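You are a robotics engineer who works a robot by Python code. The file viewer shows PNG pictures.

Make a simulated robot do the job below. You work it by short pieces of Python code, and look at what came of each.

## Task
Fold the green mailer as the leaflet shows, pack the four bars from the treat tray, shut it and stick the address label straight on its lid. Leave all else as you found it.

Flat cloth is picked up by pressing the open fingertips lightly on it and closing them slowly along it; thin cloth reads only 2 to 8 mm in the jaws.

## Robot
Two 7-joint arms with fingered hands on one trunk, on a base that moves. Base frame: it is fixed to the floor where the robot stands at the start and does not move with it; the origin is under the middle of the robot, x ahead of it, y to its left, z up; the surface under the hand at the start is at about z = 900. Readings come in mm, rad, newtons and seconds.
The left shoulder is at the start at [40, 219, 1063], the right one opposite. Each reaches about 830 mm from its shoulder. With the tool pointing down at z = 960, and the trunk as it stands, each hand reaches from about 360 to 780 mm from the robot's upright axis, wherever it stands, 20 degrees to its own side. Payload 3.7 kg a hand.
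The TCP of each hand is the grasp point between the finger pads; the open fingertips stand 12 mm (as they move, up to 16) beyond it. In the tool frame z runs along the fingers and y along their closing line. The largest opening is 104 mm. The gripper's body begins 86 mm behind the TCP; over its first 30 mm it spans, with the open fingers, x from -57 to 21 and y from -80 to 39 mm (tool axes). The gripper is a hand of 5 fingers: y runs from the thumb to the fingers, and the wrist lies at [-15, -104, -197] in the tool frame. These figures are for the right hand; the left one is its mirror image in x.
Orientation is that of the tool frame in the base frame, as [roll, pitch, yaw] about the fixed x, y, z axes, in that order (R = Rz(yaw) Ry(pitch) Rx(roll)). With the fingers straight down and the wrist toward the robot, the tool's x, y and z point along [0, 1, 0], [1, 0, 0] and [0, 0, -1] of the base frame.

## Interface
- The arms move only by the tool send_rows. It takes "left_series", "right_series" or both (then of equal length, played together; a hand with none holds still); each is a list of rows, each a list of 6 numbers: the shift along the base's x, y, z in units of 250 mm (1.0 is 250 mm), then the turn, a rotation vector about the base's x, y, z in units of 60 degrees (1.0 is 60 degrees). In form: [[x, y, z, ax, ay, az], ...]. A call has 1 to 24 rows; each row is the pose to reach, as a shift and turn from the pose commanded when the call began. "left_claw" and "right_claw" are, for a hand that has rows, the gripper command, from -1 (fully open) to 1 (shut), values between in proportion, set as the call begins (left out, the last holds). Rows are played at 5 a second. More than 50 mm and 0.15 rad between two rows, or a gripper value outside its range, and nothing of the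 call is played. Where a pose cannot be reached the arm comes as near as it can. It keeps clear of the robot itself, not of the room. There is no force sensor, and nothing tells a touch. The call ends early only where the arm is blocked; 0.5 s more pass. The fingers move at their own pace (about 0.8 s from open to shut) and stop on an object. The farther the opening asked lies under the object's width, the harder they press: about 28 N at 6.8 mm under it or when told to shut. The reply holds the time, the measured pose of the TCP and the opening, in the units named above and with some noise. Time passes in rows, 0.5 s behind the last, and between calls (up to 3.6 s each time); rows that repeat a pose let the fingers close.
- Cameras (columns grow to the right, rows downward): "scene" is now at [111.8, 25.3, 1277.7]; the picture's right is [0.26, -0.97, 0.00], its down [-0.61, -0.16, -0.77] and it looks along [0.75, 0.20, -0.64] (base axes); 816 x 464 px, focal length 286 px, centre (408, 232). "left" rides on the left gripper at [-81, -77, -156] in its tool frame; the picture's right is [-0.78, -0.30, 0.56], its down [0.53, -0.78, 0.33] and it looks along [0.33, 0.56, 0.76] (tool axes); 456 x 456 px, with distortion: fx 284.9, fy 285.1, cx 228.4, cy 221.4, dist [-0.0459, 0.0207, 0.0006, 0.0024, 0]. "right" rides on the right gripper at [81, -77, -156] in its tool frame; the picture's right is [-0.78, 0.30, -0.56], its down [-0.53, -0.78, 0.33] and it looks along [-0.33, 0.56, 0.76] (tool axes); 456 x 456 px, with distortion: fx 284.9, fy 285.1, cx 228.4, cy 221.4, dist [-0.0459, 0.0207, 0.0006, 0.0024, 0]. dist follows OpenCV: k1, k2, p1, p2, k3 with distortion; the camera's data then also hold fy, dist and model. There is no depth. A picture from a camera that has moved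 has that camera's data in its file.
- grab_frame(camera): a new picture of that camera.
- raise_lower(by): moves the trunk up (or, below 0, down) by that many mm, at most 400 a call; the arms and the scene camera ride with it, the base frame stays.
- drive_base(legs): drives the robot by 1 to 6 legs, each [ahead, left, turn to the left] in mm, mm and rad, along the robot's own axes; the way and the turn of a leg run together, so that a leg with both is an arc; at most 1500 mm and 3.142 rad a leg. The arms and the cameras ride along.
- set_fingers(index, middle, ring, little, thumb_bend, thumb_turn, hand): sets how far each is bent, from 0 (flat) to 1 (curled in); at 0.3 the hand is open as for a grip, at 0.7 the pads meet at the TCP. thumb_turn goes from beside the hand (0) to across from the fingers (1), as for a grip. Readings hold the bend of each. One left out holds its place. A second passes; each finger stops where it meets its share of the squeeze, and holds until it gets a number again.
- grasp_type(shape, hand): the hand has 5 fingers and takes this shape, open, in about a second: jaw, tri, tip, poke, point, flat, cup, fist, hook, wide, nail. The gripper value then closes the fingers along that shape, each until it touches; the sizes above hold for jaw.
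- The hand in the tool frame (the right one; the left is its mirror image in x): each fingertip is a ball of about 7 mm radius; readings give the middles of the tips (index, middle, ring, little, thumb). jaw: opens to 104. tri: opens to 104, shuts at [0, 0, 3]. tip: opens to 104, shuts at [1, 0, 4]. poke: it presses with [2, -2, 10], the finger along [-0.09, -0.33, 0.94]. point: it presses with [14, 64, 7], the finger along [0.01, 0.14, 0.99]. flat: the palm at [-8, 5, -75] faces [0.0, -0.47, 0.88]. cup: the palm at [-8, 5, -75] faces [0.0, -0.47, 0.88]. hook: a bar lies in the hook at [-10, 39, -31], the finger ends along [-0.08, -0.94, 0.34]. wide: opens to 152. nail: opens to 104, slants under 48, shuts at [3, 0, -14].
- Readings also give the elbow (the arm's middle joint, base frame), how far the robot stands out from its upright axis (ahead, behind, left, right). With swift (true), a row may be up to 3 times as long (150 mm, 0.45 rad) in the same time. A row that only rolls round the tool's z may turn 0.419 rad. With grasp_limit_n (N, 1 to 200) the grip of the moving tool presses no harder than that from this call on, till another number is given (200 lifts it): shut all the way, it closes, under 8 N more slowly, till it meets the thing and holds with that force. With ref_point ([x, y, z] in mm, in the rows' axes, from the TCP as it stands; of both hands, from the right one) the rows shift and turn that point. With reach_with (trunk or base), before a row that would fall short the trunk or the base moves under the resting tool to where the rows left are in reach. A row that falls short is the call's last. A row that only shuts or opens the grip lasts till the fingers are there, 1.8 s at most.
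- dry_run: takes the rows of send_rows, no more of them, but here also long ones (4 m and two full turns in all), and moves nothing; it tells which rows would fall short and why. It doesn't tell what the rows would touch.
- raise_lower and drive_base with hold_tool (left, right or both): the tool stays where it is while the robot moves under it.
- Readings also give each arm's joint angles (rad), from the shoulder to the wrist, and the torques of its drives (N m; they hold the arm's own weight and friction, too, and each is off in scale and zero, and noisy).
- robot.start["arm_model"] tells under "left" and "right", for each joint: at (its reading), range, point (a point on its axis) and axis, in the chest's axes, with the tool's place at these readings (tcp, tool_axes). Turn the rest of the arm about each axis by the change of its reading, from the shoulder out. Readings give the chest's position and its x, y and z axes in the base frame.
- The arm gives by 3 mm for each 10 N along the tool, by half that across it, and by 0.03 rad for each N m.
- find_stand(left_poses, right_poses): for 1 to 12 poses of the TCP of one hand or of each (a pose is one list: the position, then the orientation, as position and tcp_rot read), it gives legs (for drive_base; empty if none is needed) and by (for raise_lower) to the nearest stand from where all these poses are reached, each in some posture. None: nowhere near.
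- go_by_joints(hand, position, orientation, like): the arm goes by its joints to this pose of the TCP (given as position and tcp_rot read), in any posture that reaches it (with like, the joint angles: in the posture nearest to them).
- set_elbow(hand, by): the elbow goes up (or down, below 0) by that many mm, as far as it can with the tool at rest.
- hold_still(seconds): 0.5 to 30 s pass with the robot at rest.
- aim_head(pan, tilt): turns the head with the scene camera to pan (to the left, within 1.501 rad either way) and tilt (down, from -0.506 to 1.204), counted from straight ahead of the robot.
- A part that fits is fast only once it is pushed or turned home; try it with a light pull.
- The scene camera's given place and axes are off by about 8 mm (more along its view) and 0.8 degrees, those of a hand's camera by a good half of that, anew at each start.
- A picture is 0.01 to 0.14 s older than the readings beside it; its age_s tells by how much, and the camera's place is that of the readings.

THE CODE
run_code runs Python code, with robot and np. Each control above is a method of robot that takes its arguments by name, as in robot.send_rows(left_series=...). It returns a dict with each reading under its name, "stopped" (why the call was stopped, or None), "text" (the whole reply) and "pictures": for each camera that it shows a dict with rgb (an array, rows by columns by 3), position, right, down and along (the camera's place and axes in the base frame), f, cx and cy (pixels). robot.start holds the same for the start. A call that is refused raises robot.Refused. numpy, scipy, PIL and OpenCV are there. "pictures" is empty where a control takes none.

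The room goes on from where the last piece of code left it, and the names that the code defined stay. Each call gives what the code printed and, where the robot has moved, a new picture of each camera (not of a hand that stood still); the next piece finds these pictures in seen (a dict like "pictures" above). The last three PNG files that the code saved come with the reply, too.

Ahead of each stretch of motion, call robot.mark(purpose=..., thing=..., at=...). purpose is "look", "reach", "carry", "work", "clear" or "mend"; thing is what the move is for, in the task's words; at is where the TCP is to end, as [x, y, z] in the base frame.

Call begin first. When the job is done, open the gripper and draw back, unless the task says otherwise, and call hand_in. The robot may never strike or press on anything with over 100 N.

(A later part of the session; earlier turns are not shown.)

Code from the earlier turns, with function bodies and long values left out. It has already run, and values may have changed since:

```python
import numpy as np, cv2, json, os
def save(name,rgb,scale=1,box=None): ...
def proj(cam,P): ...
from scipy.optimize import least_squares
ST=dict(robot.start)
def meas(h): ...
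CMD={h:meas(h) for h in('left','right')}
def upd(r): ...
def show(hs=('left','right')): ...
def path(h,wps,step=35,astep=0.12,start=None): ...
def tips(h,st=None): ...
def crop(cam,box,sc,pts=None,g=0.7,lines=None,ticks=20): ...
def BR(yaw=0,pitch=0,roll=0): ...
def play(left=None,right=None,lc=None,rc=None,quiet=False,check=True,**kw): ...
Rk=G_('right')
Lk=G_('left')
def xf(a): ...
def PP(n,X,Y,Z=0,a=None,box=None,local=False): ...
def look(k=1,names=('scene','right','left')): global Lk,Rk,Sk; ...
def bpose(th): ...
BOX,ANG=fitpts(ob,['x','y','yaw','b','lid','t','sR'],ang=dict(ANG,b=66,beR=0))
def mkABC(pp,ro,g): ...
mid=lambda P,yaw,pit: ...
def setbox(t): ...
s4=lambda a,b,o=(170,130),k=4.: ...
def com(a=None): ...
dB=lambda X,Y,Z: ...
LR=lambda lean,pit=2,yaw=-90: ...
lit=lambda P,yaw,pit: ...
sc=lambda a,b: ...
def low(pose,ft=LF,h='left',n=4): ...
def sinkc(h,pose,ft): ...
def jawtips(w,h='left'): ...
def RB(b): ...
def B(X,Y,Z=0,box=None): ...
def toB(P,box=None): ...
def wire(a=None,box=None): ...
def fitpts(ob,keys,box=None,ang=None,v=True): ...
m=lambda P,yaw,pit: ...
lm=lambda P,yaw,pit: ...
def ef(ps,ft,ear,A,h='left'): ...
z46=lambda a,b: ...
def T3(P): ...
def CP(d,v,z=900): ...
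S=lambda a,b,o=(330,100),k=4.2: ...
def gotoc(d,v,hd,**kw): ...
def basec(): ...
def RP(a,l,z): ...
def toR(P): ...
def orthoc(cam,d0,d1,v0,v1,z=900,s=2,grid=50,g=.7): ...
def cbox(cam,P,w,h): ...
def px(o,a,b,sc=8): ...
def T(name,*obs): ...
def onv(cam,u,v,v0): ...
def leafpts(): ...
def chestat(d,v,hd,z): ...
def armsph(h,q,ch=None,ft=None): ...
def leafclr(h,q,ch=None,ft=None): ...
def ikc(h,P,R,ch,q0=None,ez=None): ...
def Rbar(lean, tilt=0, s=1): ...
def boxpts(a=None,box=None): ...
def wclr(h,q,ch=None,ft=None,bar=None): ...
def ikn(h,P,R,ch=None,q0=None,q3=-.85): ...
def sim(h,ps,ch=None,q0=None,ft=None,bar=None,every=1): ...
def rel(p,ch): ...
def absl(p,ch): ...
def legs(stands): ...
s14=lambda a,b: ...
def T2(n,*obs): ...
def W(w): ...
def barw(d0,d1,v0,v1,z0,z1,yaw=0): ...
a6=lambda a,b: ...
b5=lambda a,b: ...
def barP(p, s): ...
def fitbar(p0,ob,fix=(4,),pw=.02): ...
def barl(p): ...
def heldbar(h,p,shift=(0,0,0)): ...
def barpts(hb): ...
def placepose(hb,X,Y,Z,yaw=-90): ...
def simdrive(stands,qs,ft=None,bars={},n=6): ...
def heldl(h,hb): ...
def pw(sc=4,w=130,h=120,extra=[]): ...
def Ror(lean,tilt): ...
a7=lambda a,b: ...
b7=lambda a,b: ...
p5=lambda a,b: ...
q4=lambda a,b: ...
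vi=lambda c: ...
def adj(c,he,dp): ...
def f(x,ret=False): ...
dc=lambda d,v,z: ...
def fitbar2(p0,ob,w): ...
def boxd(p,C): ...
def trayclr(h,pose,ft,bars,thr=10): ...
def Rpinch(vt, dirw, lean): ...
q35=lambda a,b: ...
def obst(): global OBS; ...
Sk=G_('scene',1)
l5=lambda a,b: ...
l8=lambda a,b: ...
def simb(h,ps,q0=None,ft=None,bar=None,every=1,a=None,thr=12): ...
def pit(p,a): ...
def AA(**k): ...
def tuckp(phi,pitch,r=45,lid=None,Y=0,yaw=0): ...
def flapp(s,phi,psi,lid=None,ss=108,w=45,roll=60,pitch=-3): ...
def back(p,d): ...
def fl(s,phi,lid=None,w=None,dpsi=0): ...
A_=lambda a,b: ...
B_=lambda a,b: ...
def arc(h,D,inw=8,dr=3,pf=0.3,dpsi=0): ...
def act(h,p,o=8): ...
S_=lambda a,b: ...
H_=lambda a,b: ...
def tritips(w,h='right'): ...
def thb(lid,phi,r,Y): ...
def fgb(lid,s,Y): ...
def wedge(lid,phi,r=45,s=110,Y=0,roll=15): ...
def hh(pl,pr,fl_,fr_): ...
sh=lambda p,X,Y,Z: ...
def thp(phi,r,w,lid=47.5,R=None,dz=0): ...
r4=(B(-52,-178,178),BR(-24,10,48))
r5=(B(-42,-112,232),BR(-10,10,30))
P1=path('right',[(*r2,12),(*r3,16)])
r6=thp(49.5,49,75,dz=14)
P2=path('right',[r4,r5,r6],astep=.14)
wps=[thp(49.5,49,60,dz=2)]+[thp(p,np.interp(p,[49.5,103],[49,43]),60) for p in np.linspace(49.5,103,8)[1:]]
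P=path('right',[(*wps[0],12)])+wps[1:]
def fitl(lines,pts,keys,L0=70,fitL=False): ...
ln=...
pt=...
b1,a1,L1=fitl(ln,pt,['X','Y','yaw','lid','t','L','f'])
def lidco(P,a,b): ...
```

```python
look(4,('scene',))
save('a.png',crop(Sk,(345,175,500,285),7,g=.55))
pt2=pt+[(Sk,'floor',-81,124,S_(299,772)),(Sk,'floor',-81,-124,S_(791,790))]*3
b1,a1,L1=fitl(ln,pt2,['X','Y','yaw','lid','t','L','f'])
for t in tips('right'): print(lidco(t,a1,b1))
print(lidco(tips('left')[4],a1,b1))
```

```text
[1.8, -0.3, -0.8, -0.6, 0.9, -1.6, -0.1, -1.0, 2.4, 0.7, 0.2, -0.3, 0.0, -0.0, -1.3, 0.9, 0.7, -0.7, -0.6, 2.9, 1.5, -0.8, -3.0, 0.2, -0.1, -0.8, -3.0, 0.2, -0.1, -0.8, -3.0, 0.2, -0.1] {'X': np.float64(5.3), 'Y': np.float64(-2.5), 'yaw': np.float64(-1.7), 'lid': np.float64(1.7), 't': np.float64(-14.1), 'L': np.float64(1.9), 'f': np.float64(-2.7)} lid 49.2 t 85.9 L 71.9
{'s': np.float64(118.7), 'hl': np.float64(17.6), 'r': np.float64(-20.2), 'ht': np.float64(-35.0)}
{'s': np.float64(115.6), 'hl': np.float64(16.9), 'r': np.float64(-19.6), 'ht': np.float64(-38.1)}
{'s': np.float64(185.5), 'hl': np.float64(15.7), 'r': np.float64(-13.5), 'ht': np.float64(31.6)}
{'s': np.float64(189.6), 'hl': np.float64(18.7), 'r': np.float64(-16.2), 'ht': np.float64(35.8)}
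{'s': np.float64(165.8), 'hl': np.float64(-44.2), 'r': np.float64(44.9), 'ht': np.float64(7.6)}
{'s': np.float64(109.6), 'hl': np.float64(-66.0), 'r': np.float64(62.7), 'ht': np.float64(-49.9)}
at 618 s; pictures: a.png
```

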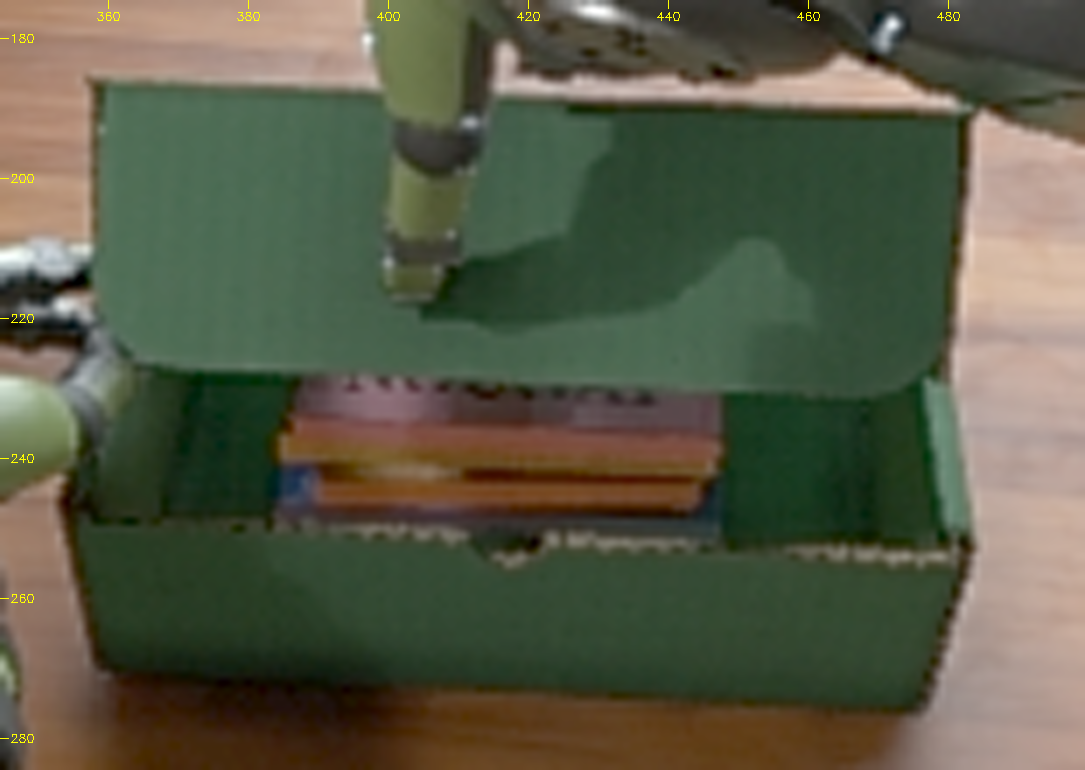

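```python
BOX.update(b1);ANG.update(lid=49.2,t=86,f=85.5)
TY=toB(tips('right')[4])[1]
p,w,pt_=wedge(49.2,109,r=43,s=115,Y=TY,roll=11);print(toB(p[0]).round(1),w,pt_,toB(CMD['right'][0]).round(1))
P=path('right',[(*p,3)])
play(right=P+[p],rc=W(w-3.5))
show(['left'])
ANG.update(t=108)
for t in tips('right'): print(lidco(t,ANG,BOX))
look(2);pw(sc=4.2,w=130,h=120)
```

```text
[-30.   27.4 161. ] 47.891268661808226 14.713848621505232 [-30.8  28.8 167.2]
right p [ 467.8  -60.1 1063.6] err [-0.9 -1.2  0.6] rerr [-0.2  0.4  0.3] w 51.8 q [1.41, 0.35, -1.27, 1.91, 0.61, -1.61, 1.48] elb [369.2, -418.7, 1142.9]
t 619.3 stopped None chest [-36.1, -202.5, 1184.6]
left p [ 440.4   28.2 1005.9] err [0.8 3.6 1.7] rerr [ 0.  -0.2  0.6] w 0.0 q [0.62, 0.63, -1.05, 2.22, -0.41, -1.44, 2.54] elb [63.8, 226.3, 976.4]
t 619.3 stopped None chest [-36.1, -202.5, 1184.6]
{'s': np.float64(121.1), 'hl': np.float64(11.0), 'r': np.float64(0.0), 'ht': np.float64(-35.6)}
{'s': np.float64(116.8), 'hl': np.float64(7.7), 'r': np.float64(4.5), 'ht': np.float64(-38.7)}
{'s': np.float64(184.7), 'hl': np.float64(9.6), 'r': np.float64(-18.3), 'ht': np.float64(25.3)}
{'s': np.float64(188.6), 'hl': np.float64(10.9), 'r': np.float64(-20.7), 'ht': np.float64(28.6)}
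{'s': np.float64(156.7), 'hl': np.float64(-45.8), 'r': np.float64(43.0), 'ht': np.float64(15.8)}
(290, 86, 550, 326)
at 620 s; pictures: scene, right, a.png, b.png, c.png
```

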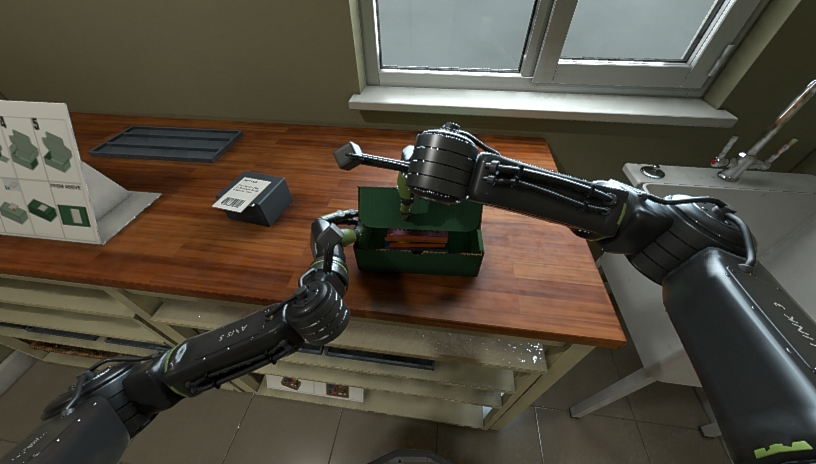

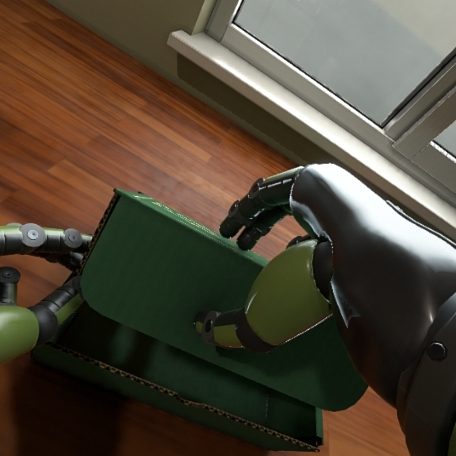

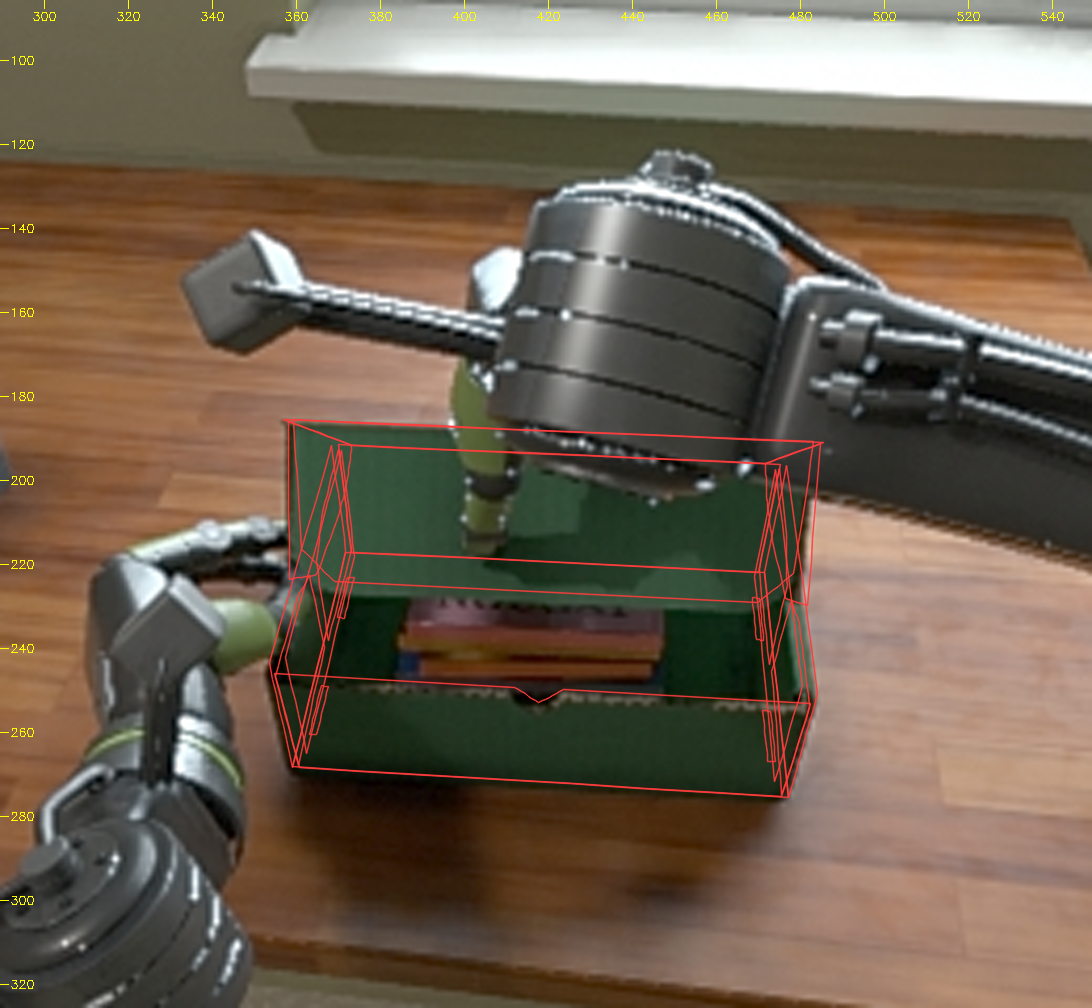

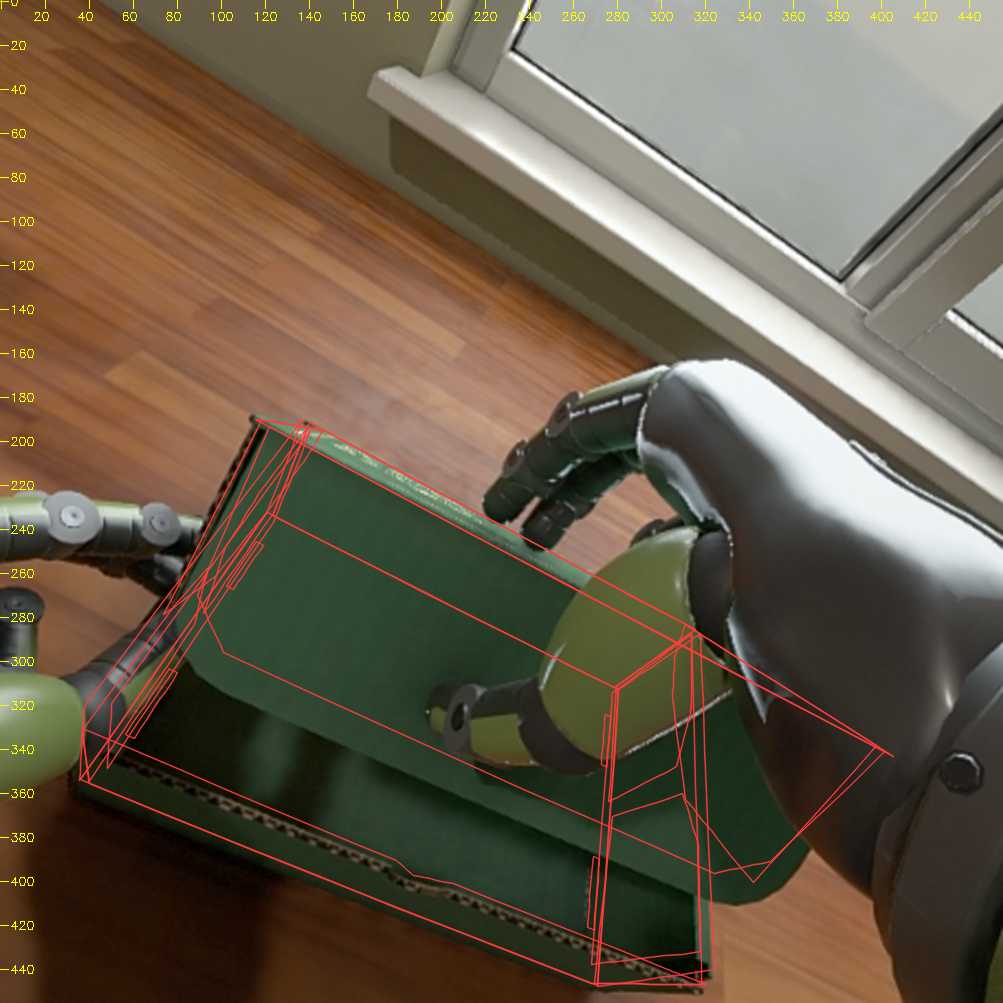

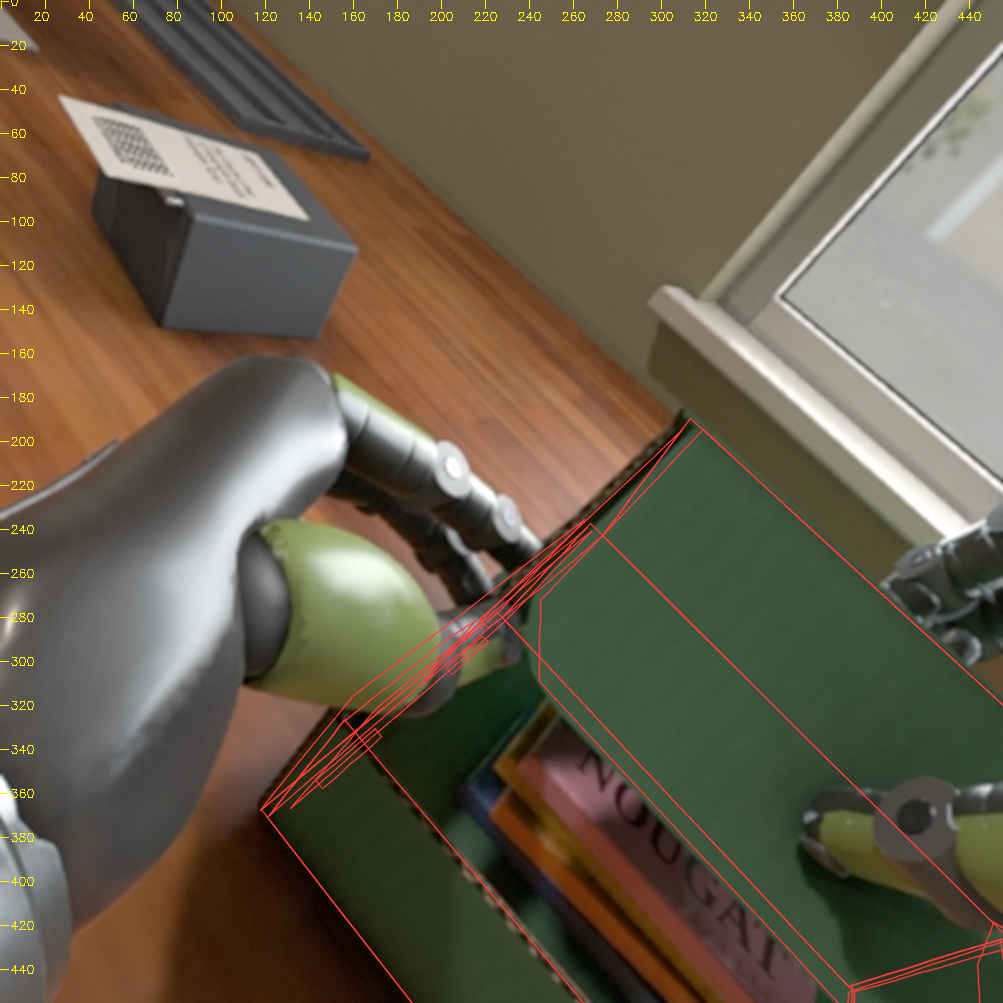

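```python
print(ST['right_fingertips'])
c=CMD['right'];p=(c[0]+c[1][:,1]*2.5,c[1])
play(right=[p]*3,rc=W(35),grasp_limit_n=22)
print(ST['right_fingertips']);show(['left'])
for t in tips('right'): print(lidco(t,ANG,BOX))
look(3);pw(sc=4.2,w=130,h=120)
```

```text
[[8.7, 30.4, 2.4], [-8.9, 30.0, 4.6], [-25.6, -6.4, -57.2], [-35.7, -7.6, -63.2], [0.4, -36.6, 2.9]]
right p [ 470.5  -57.6 1063.5] err [-0.6  0.8 -0.2] rerr [-0.2  0.3  0.3] w 51.8 q [1.41, 0.35, -1.27, 1.9, 0.61, -1.6, 1.47] elb [369.2, -418.7, 1142.9]
t 622.8 stopped None chest [-36.0, -202.4, 1184.6]
[[8.7, 30.4, 2.4], [-8.9, 30.0, 4.6], [-25.0, -6.4, -59.3], [-35.8, -6.6, -65.1], [0.4, -36.6, 2.9]]
left p [ 439.3   28.7 1004.8] err [-0.3  4.1  0.6] rerr [ 0.  -0.3  0.5] w 0.0 q [0.62, 0.63, -1.05, 2.22, -0.41, -1.44, 2.54] elb [63.8, 226.3, 976.4]
t 622.8 stopped None chest [-36.0, -202.4, 1184.6]
{'s': np.float64(118.8), 'hl': np.float64(13.0), 'r': np.float64(-1.2), 'ht': np.float64(-38.5)}
{'s': np.float64(114.4), 'hl': np.float64(9.7), 'r': np.float64(3.4), 'ht': np.float64(-41.6)}
{'s': np.float64(184.1), 'hl': np.float64(12.9), 'r': np.float64(-21.2), 'ht': np.float64(23.7)}
{'s': np.float64(187.2), 'hl': np.float64(14.8), 'r': np.float64(-24.0), 'ht': np.float64(26.1)}
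{'s': np.float64(154.4), 'hl': np.float64(-43.8), 'r': np.float64(41.8), 'ht': np.float64(12.9)}
(290, 86, 550, 326)
at 624 s; pictures: scene, a.png, b.png, c.png
```

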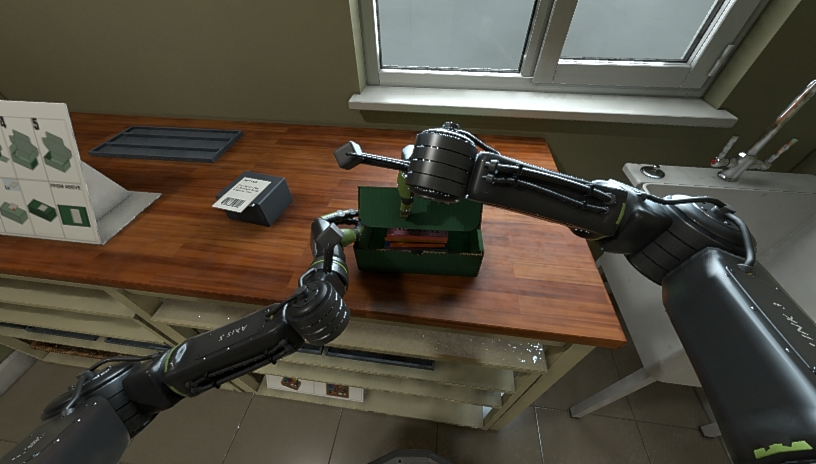

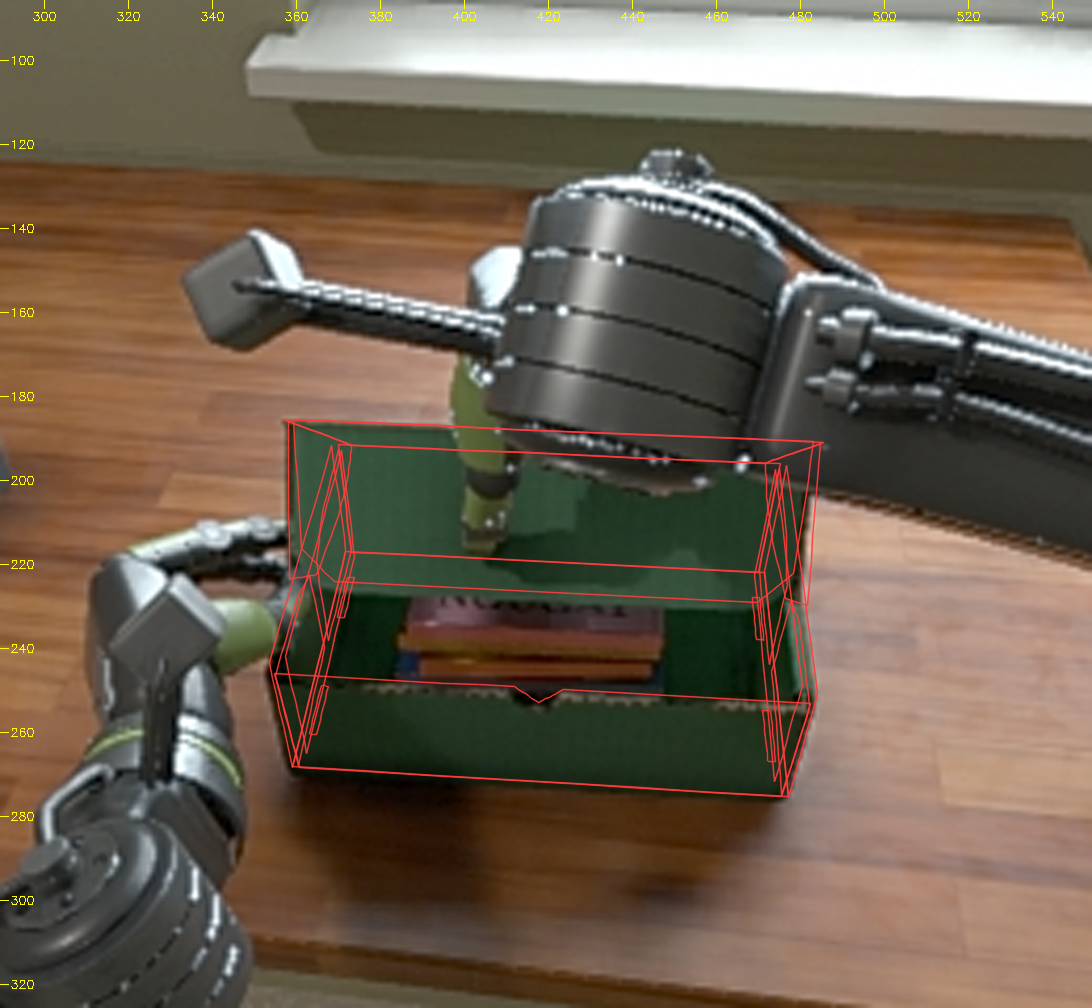

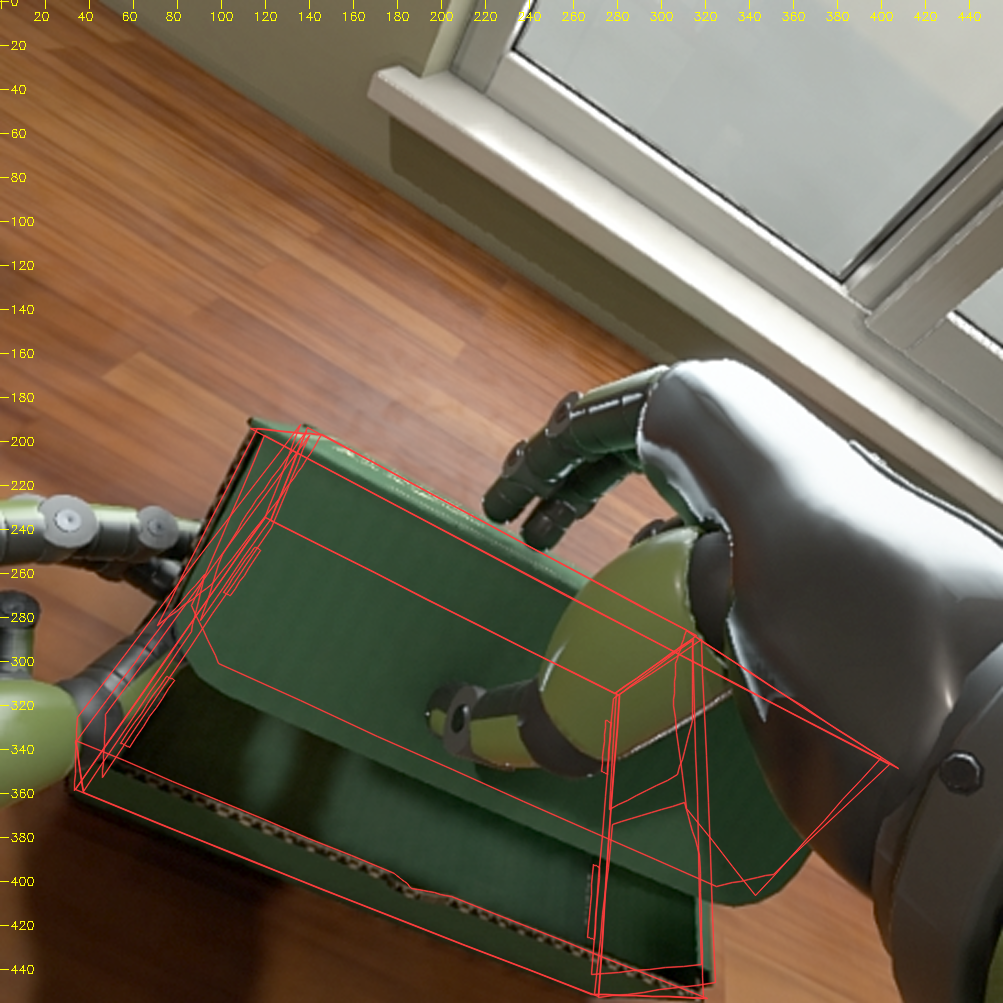

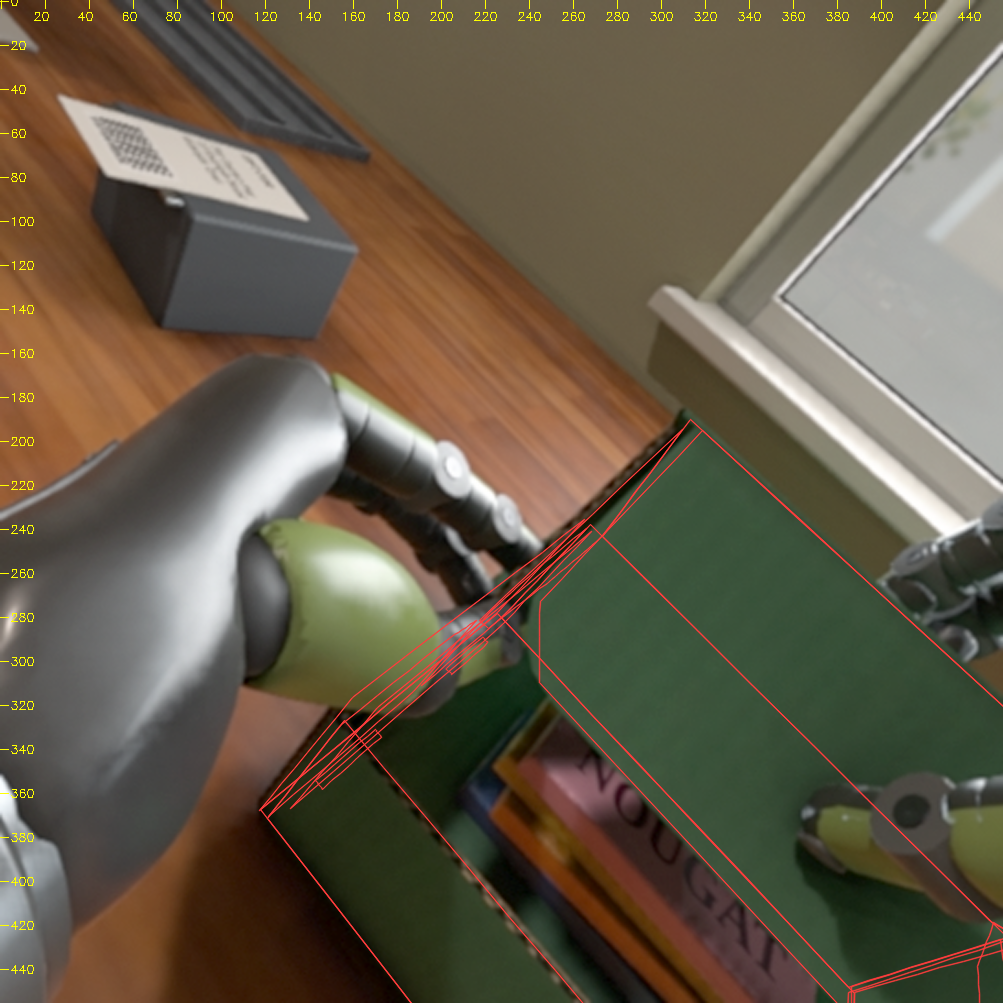

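```python
r=upd(robot.set_fingers(hand='right',thumb_bend=0.545,thumb_turn=1.0))
print(ST['right_bend'],ST['right_fingertips']);show()
for t in tips('right'): print(lidco(t,ANG,BOX))
look(3);pw(sc=4.2,w=130,h=120)
```

```text
[0.52, 0.52, 0.97, 0.98, 0.53, 1.0] [[8.7, 30.4, 2.4], [-8.9, 30.0, 4.6], [-25.0, -6.4, -59.3], [-35.8, -6.6, -65.1], [-0.5, -32.2, 4.0]]
left p [ 439.7   28.6 1005.1] err [0.1 4.  0.9] rerr [-0.  -0.2  0.4] w 0.0 q [0.62, 0.62, -1.05, 2.21, -0.41, -1.44, 2.54] elb [64.3, 222.5, 974.8]
right p [ 469.8  -57.9 1062.2] err [-1.3  0.5 -1.5] rerr [-0.3  0.4  0.2] w 48.1 q [1.41, 0.35, -1.27, 1.9, 0.61, -1.6, 1.48] elb [368.3, -419.2, 1144.0]
t 626.8 stopped None chest [-35.9, -202.3, 1184.6]
{'s': np.float64(118.4), 'hl': np.float64(11.5), 'r': np.float64(0.4), 'ht': np.float64(-38.4)}
{'s': np.float64(114.0), 'hl': np.float64(8.2), 'r': np.float64(4.9), 'ht': np.float64(-41.5)}
{'s': np.float64(183.8), 'hl': np.float64(11.4), 'r': np.float64(-19.8), 'ht': np.float64(23.9)}
{'s': np.float64(186.9), 'hl': np.float64(13.4), 'r': np.float64(-22.6), 'ht': np.float64(26.2)}
{'s': np.float64(150.6), 'hl': np.float64(-42.2), 'r': np.float64(41.5), 'ht': np.float64(8.9)}
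(290, 86, 550, 326)
at 627 s; pictures: scene, right, a.png, b.png, c.png
```

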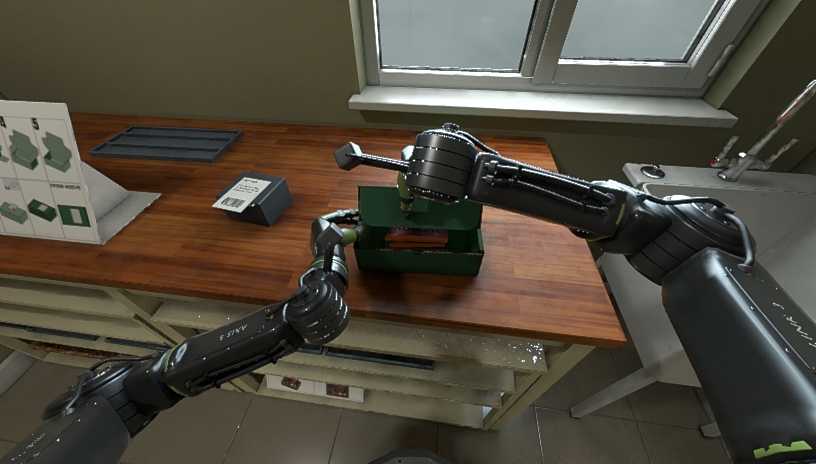

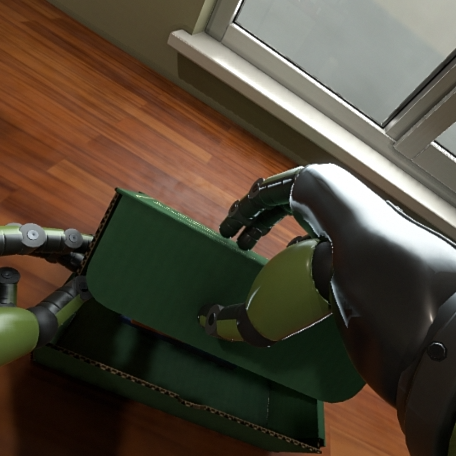

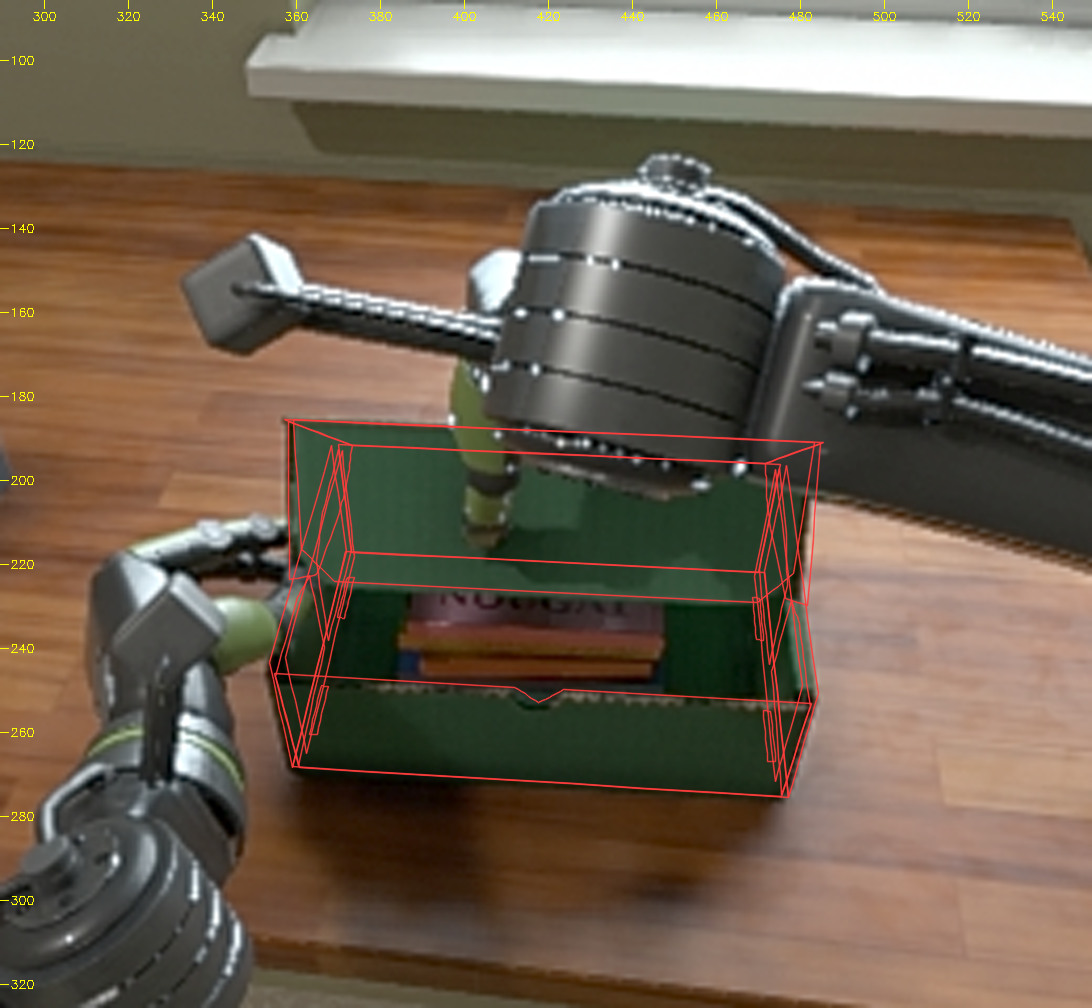

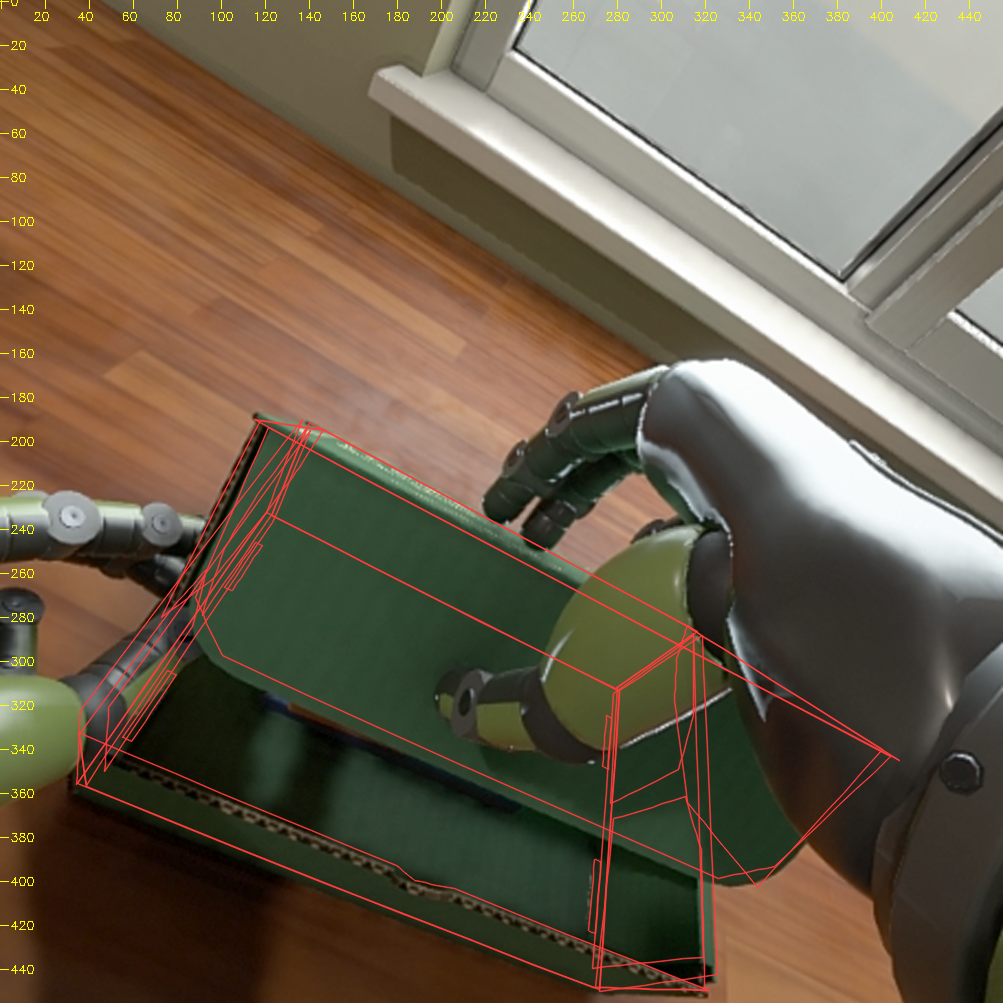

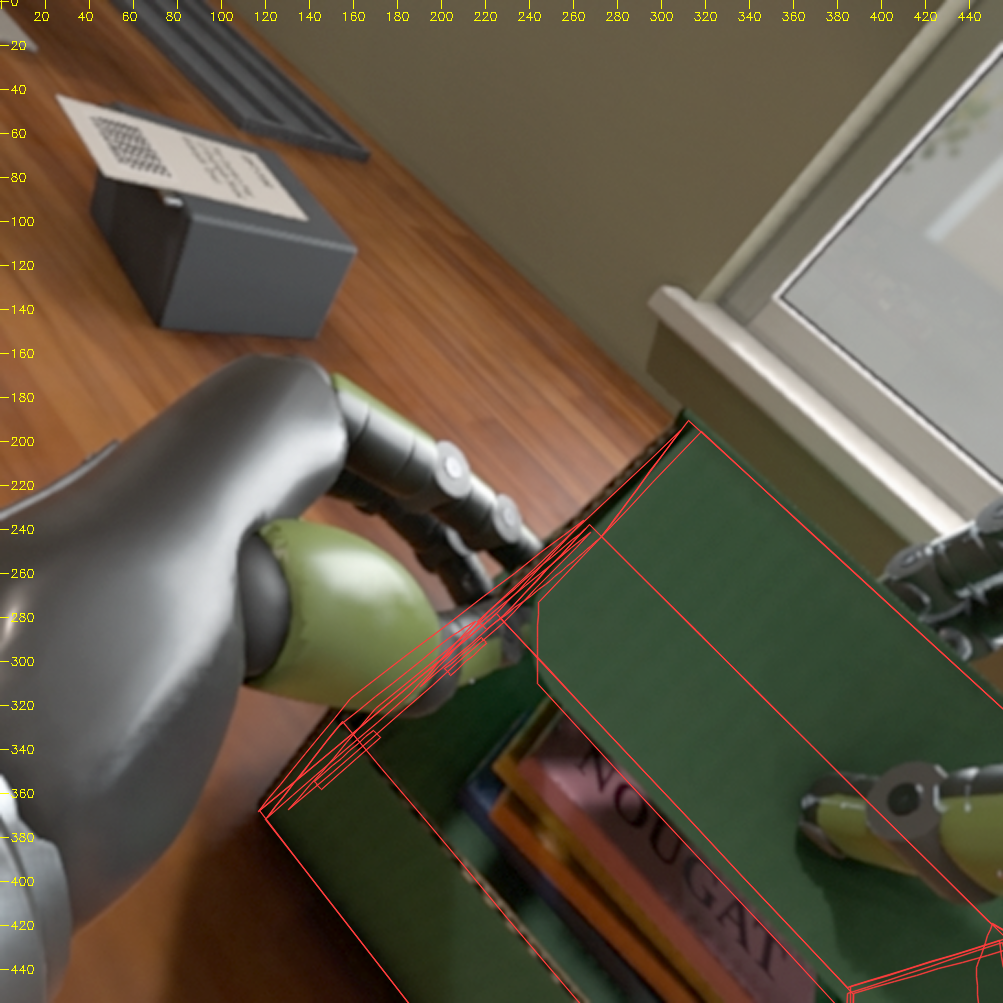

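```python
ANG.update(t=105.5)
BOX['yaw']=11.2;BOX['c']=B(-1,0.5,0)
cl=CMD['left'];print(toB(cl[0]),toB(meas('left')[0]),[toB(t).round().tolist() for t in tips('left')])
l1=sh(cl,-2,2,1);l2=sh(cl,-26,11,1);l3=(B(-76,152,110),BR(46,8,-60));l4=(B(-66,185,135),BR(34,8,-56))
PL=path('left',[(*l1,8),(*l2,12),(*l3,16),(*l4,25)])
ftl=tritips(22,'left')
q=simb('left',PL,None,ftl,None,1,ANG,14)
```

```text
[-41.1 114.8 102.2] [-40.2 118.7 103.1] [[-28.0, 121.0, 112.0], [-36.0, 124.0, 95.0], [-103.0, 152.0, 101.0], [-111.0, 156.0, 91.0], [-43.0, 108.0, 102.0]]
[-43. 117. 103.] e0 m0.29(4) sw306 q5,6=-0.4,-1.4 elb [-396.  365.   41.]  | index/lfL:4 thumb/lfL:5 thumb/t:7 middle/sL:8 middle/lfL:8 middle/iL:11 middle/feL:12
[-51. 120. 103.] e0 m0.26(4) sw298 q5,6=-0.5,-1.4 elb [-405.  365.   36.]  | thumb/lfL:6 index/lfL:7 middle/sL:9 thumb/t:10 middle/lfL:11 middle/feL:14 middle/iL:14
[-59. 123. 103.] e0 m0.23(4) sw291 q5,6=-0.5,-1.4 elb [-412.  368.   36.]  | thumb/lfL:8 index/lfL:10 middle/sL:11 thumb/t:12
[-67. 126. 103.] e0 m0.20(4) sw283 q5,6=-0.5,-1.4 elb [-417.  373.   36.]  | thumb/lfL:12 index/lfL:13 middle/sL:13
[-70. 135. 105.] e0 m0.17(4) sw274 q5,6=-0.3,-1.4 elb [-416.  398.   56.]  | thumb/lfL:13 thumb/iL:13
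[-73. 143. 108.] e0 m0.14(4) sw266 q5,6=-0.2,-1.3 elb [-415.  422.   79.]  | 
[-76. 152. 110.] e0 m0.12(4) sw262 q5,6=-0.1,-1.3 elb [-417.  443.  103.]  | 
[-71. 168. 122.] e0 m0.14(4) sw267 q5,6=0.1,-1.1 elb [-425.  473.  145.]  | 
[-66. 185. 135.] e0 m0.19(4) sw279 q5,6=0.3,-0.9 elb [-437.  492.  181.]  |
at 627 s; pictures: none, as the robot has not moved
```

```python
robot.mark(purpose='clear',thing="left side flap of the lid",at=l4[0].tolist())
play(left=[PL[0]]*2+PL[1:],lc=W(22))
show(['right'])
print(ST['right_bend'],ST['right_fingertips'])
for t in tips('right'): print(lidco(t,ANG,BOX))
look(3);pw(sc=4.2,w=130,h=120)
```

```text
left p [ 401.7   90.6 1041.6] err [0.2 2.  4.6] rerr [ 0.  -0.1 -0.1] w 20.4 q [0.79, 1.17, -0.94, 2.33, 0.29, -0.92, 2.18] elb [-21.1, 321.2, 1095.6]
t 630.0 stopped None chest [-36.6, -201.2, 1185.1]
right p [ 471.1  -58.  1064.2] err [-0.   0.4  0.5] rerr [-0.2  0.3  0.2] w 45.5 q [1.41, 0.35, -1.27, 1.9, 0.61, -1.6, 1.48] elb [365.0, -418.6, 1141.6]
t 630.0 stopped None chest [-36.6, -201.2, 1185.1]
[0.52, 0.51, 0.97, 0.98, 0.55, 1.0] [[9.1, 31.6, 2.7], [-8.4, 31.3, 4.2], [-25.0, -6.4, -59.3], [-35.8, -6.6, -65.1], [0.5, -28.7, 3.0]]
{'s': np.float64(117.0), 'hl': np.float64(15.7), 'r': np.float64(-5.0), 'ht': np.float64(-40.8)}
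{'s': np.float64(113.2), 'hl': np.float64(12.7), 'r': np.float64(-1.1), 'ht': np.float64(-43.6)}
{'s': np.float64(183.6), 'hl': np.float64(14.2), 'r': np.float64(-21.3), 'ht': np.float64(23.7)}
{'s': np.float64(186.8), 'hl': np.float64(16.1), 'r': np.float64(-24.0), 'ht': np.float64(26.3)}
{'s': np.float64(149.0), 'hl': np.float64(-35.5), 'r': np.float64(35.8), 'ht': np.float64(3.7)}
(290, 87, 550, 327)
at 630 s; pictures: scene, left, a.png, b.png, c.png
```

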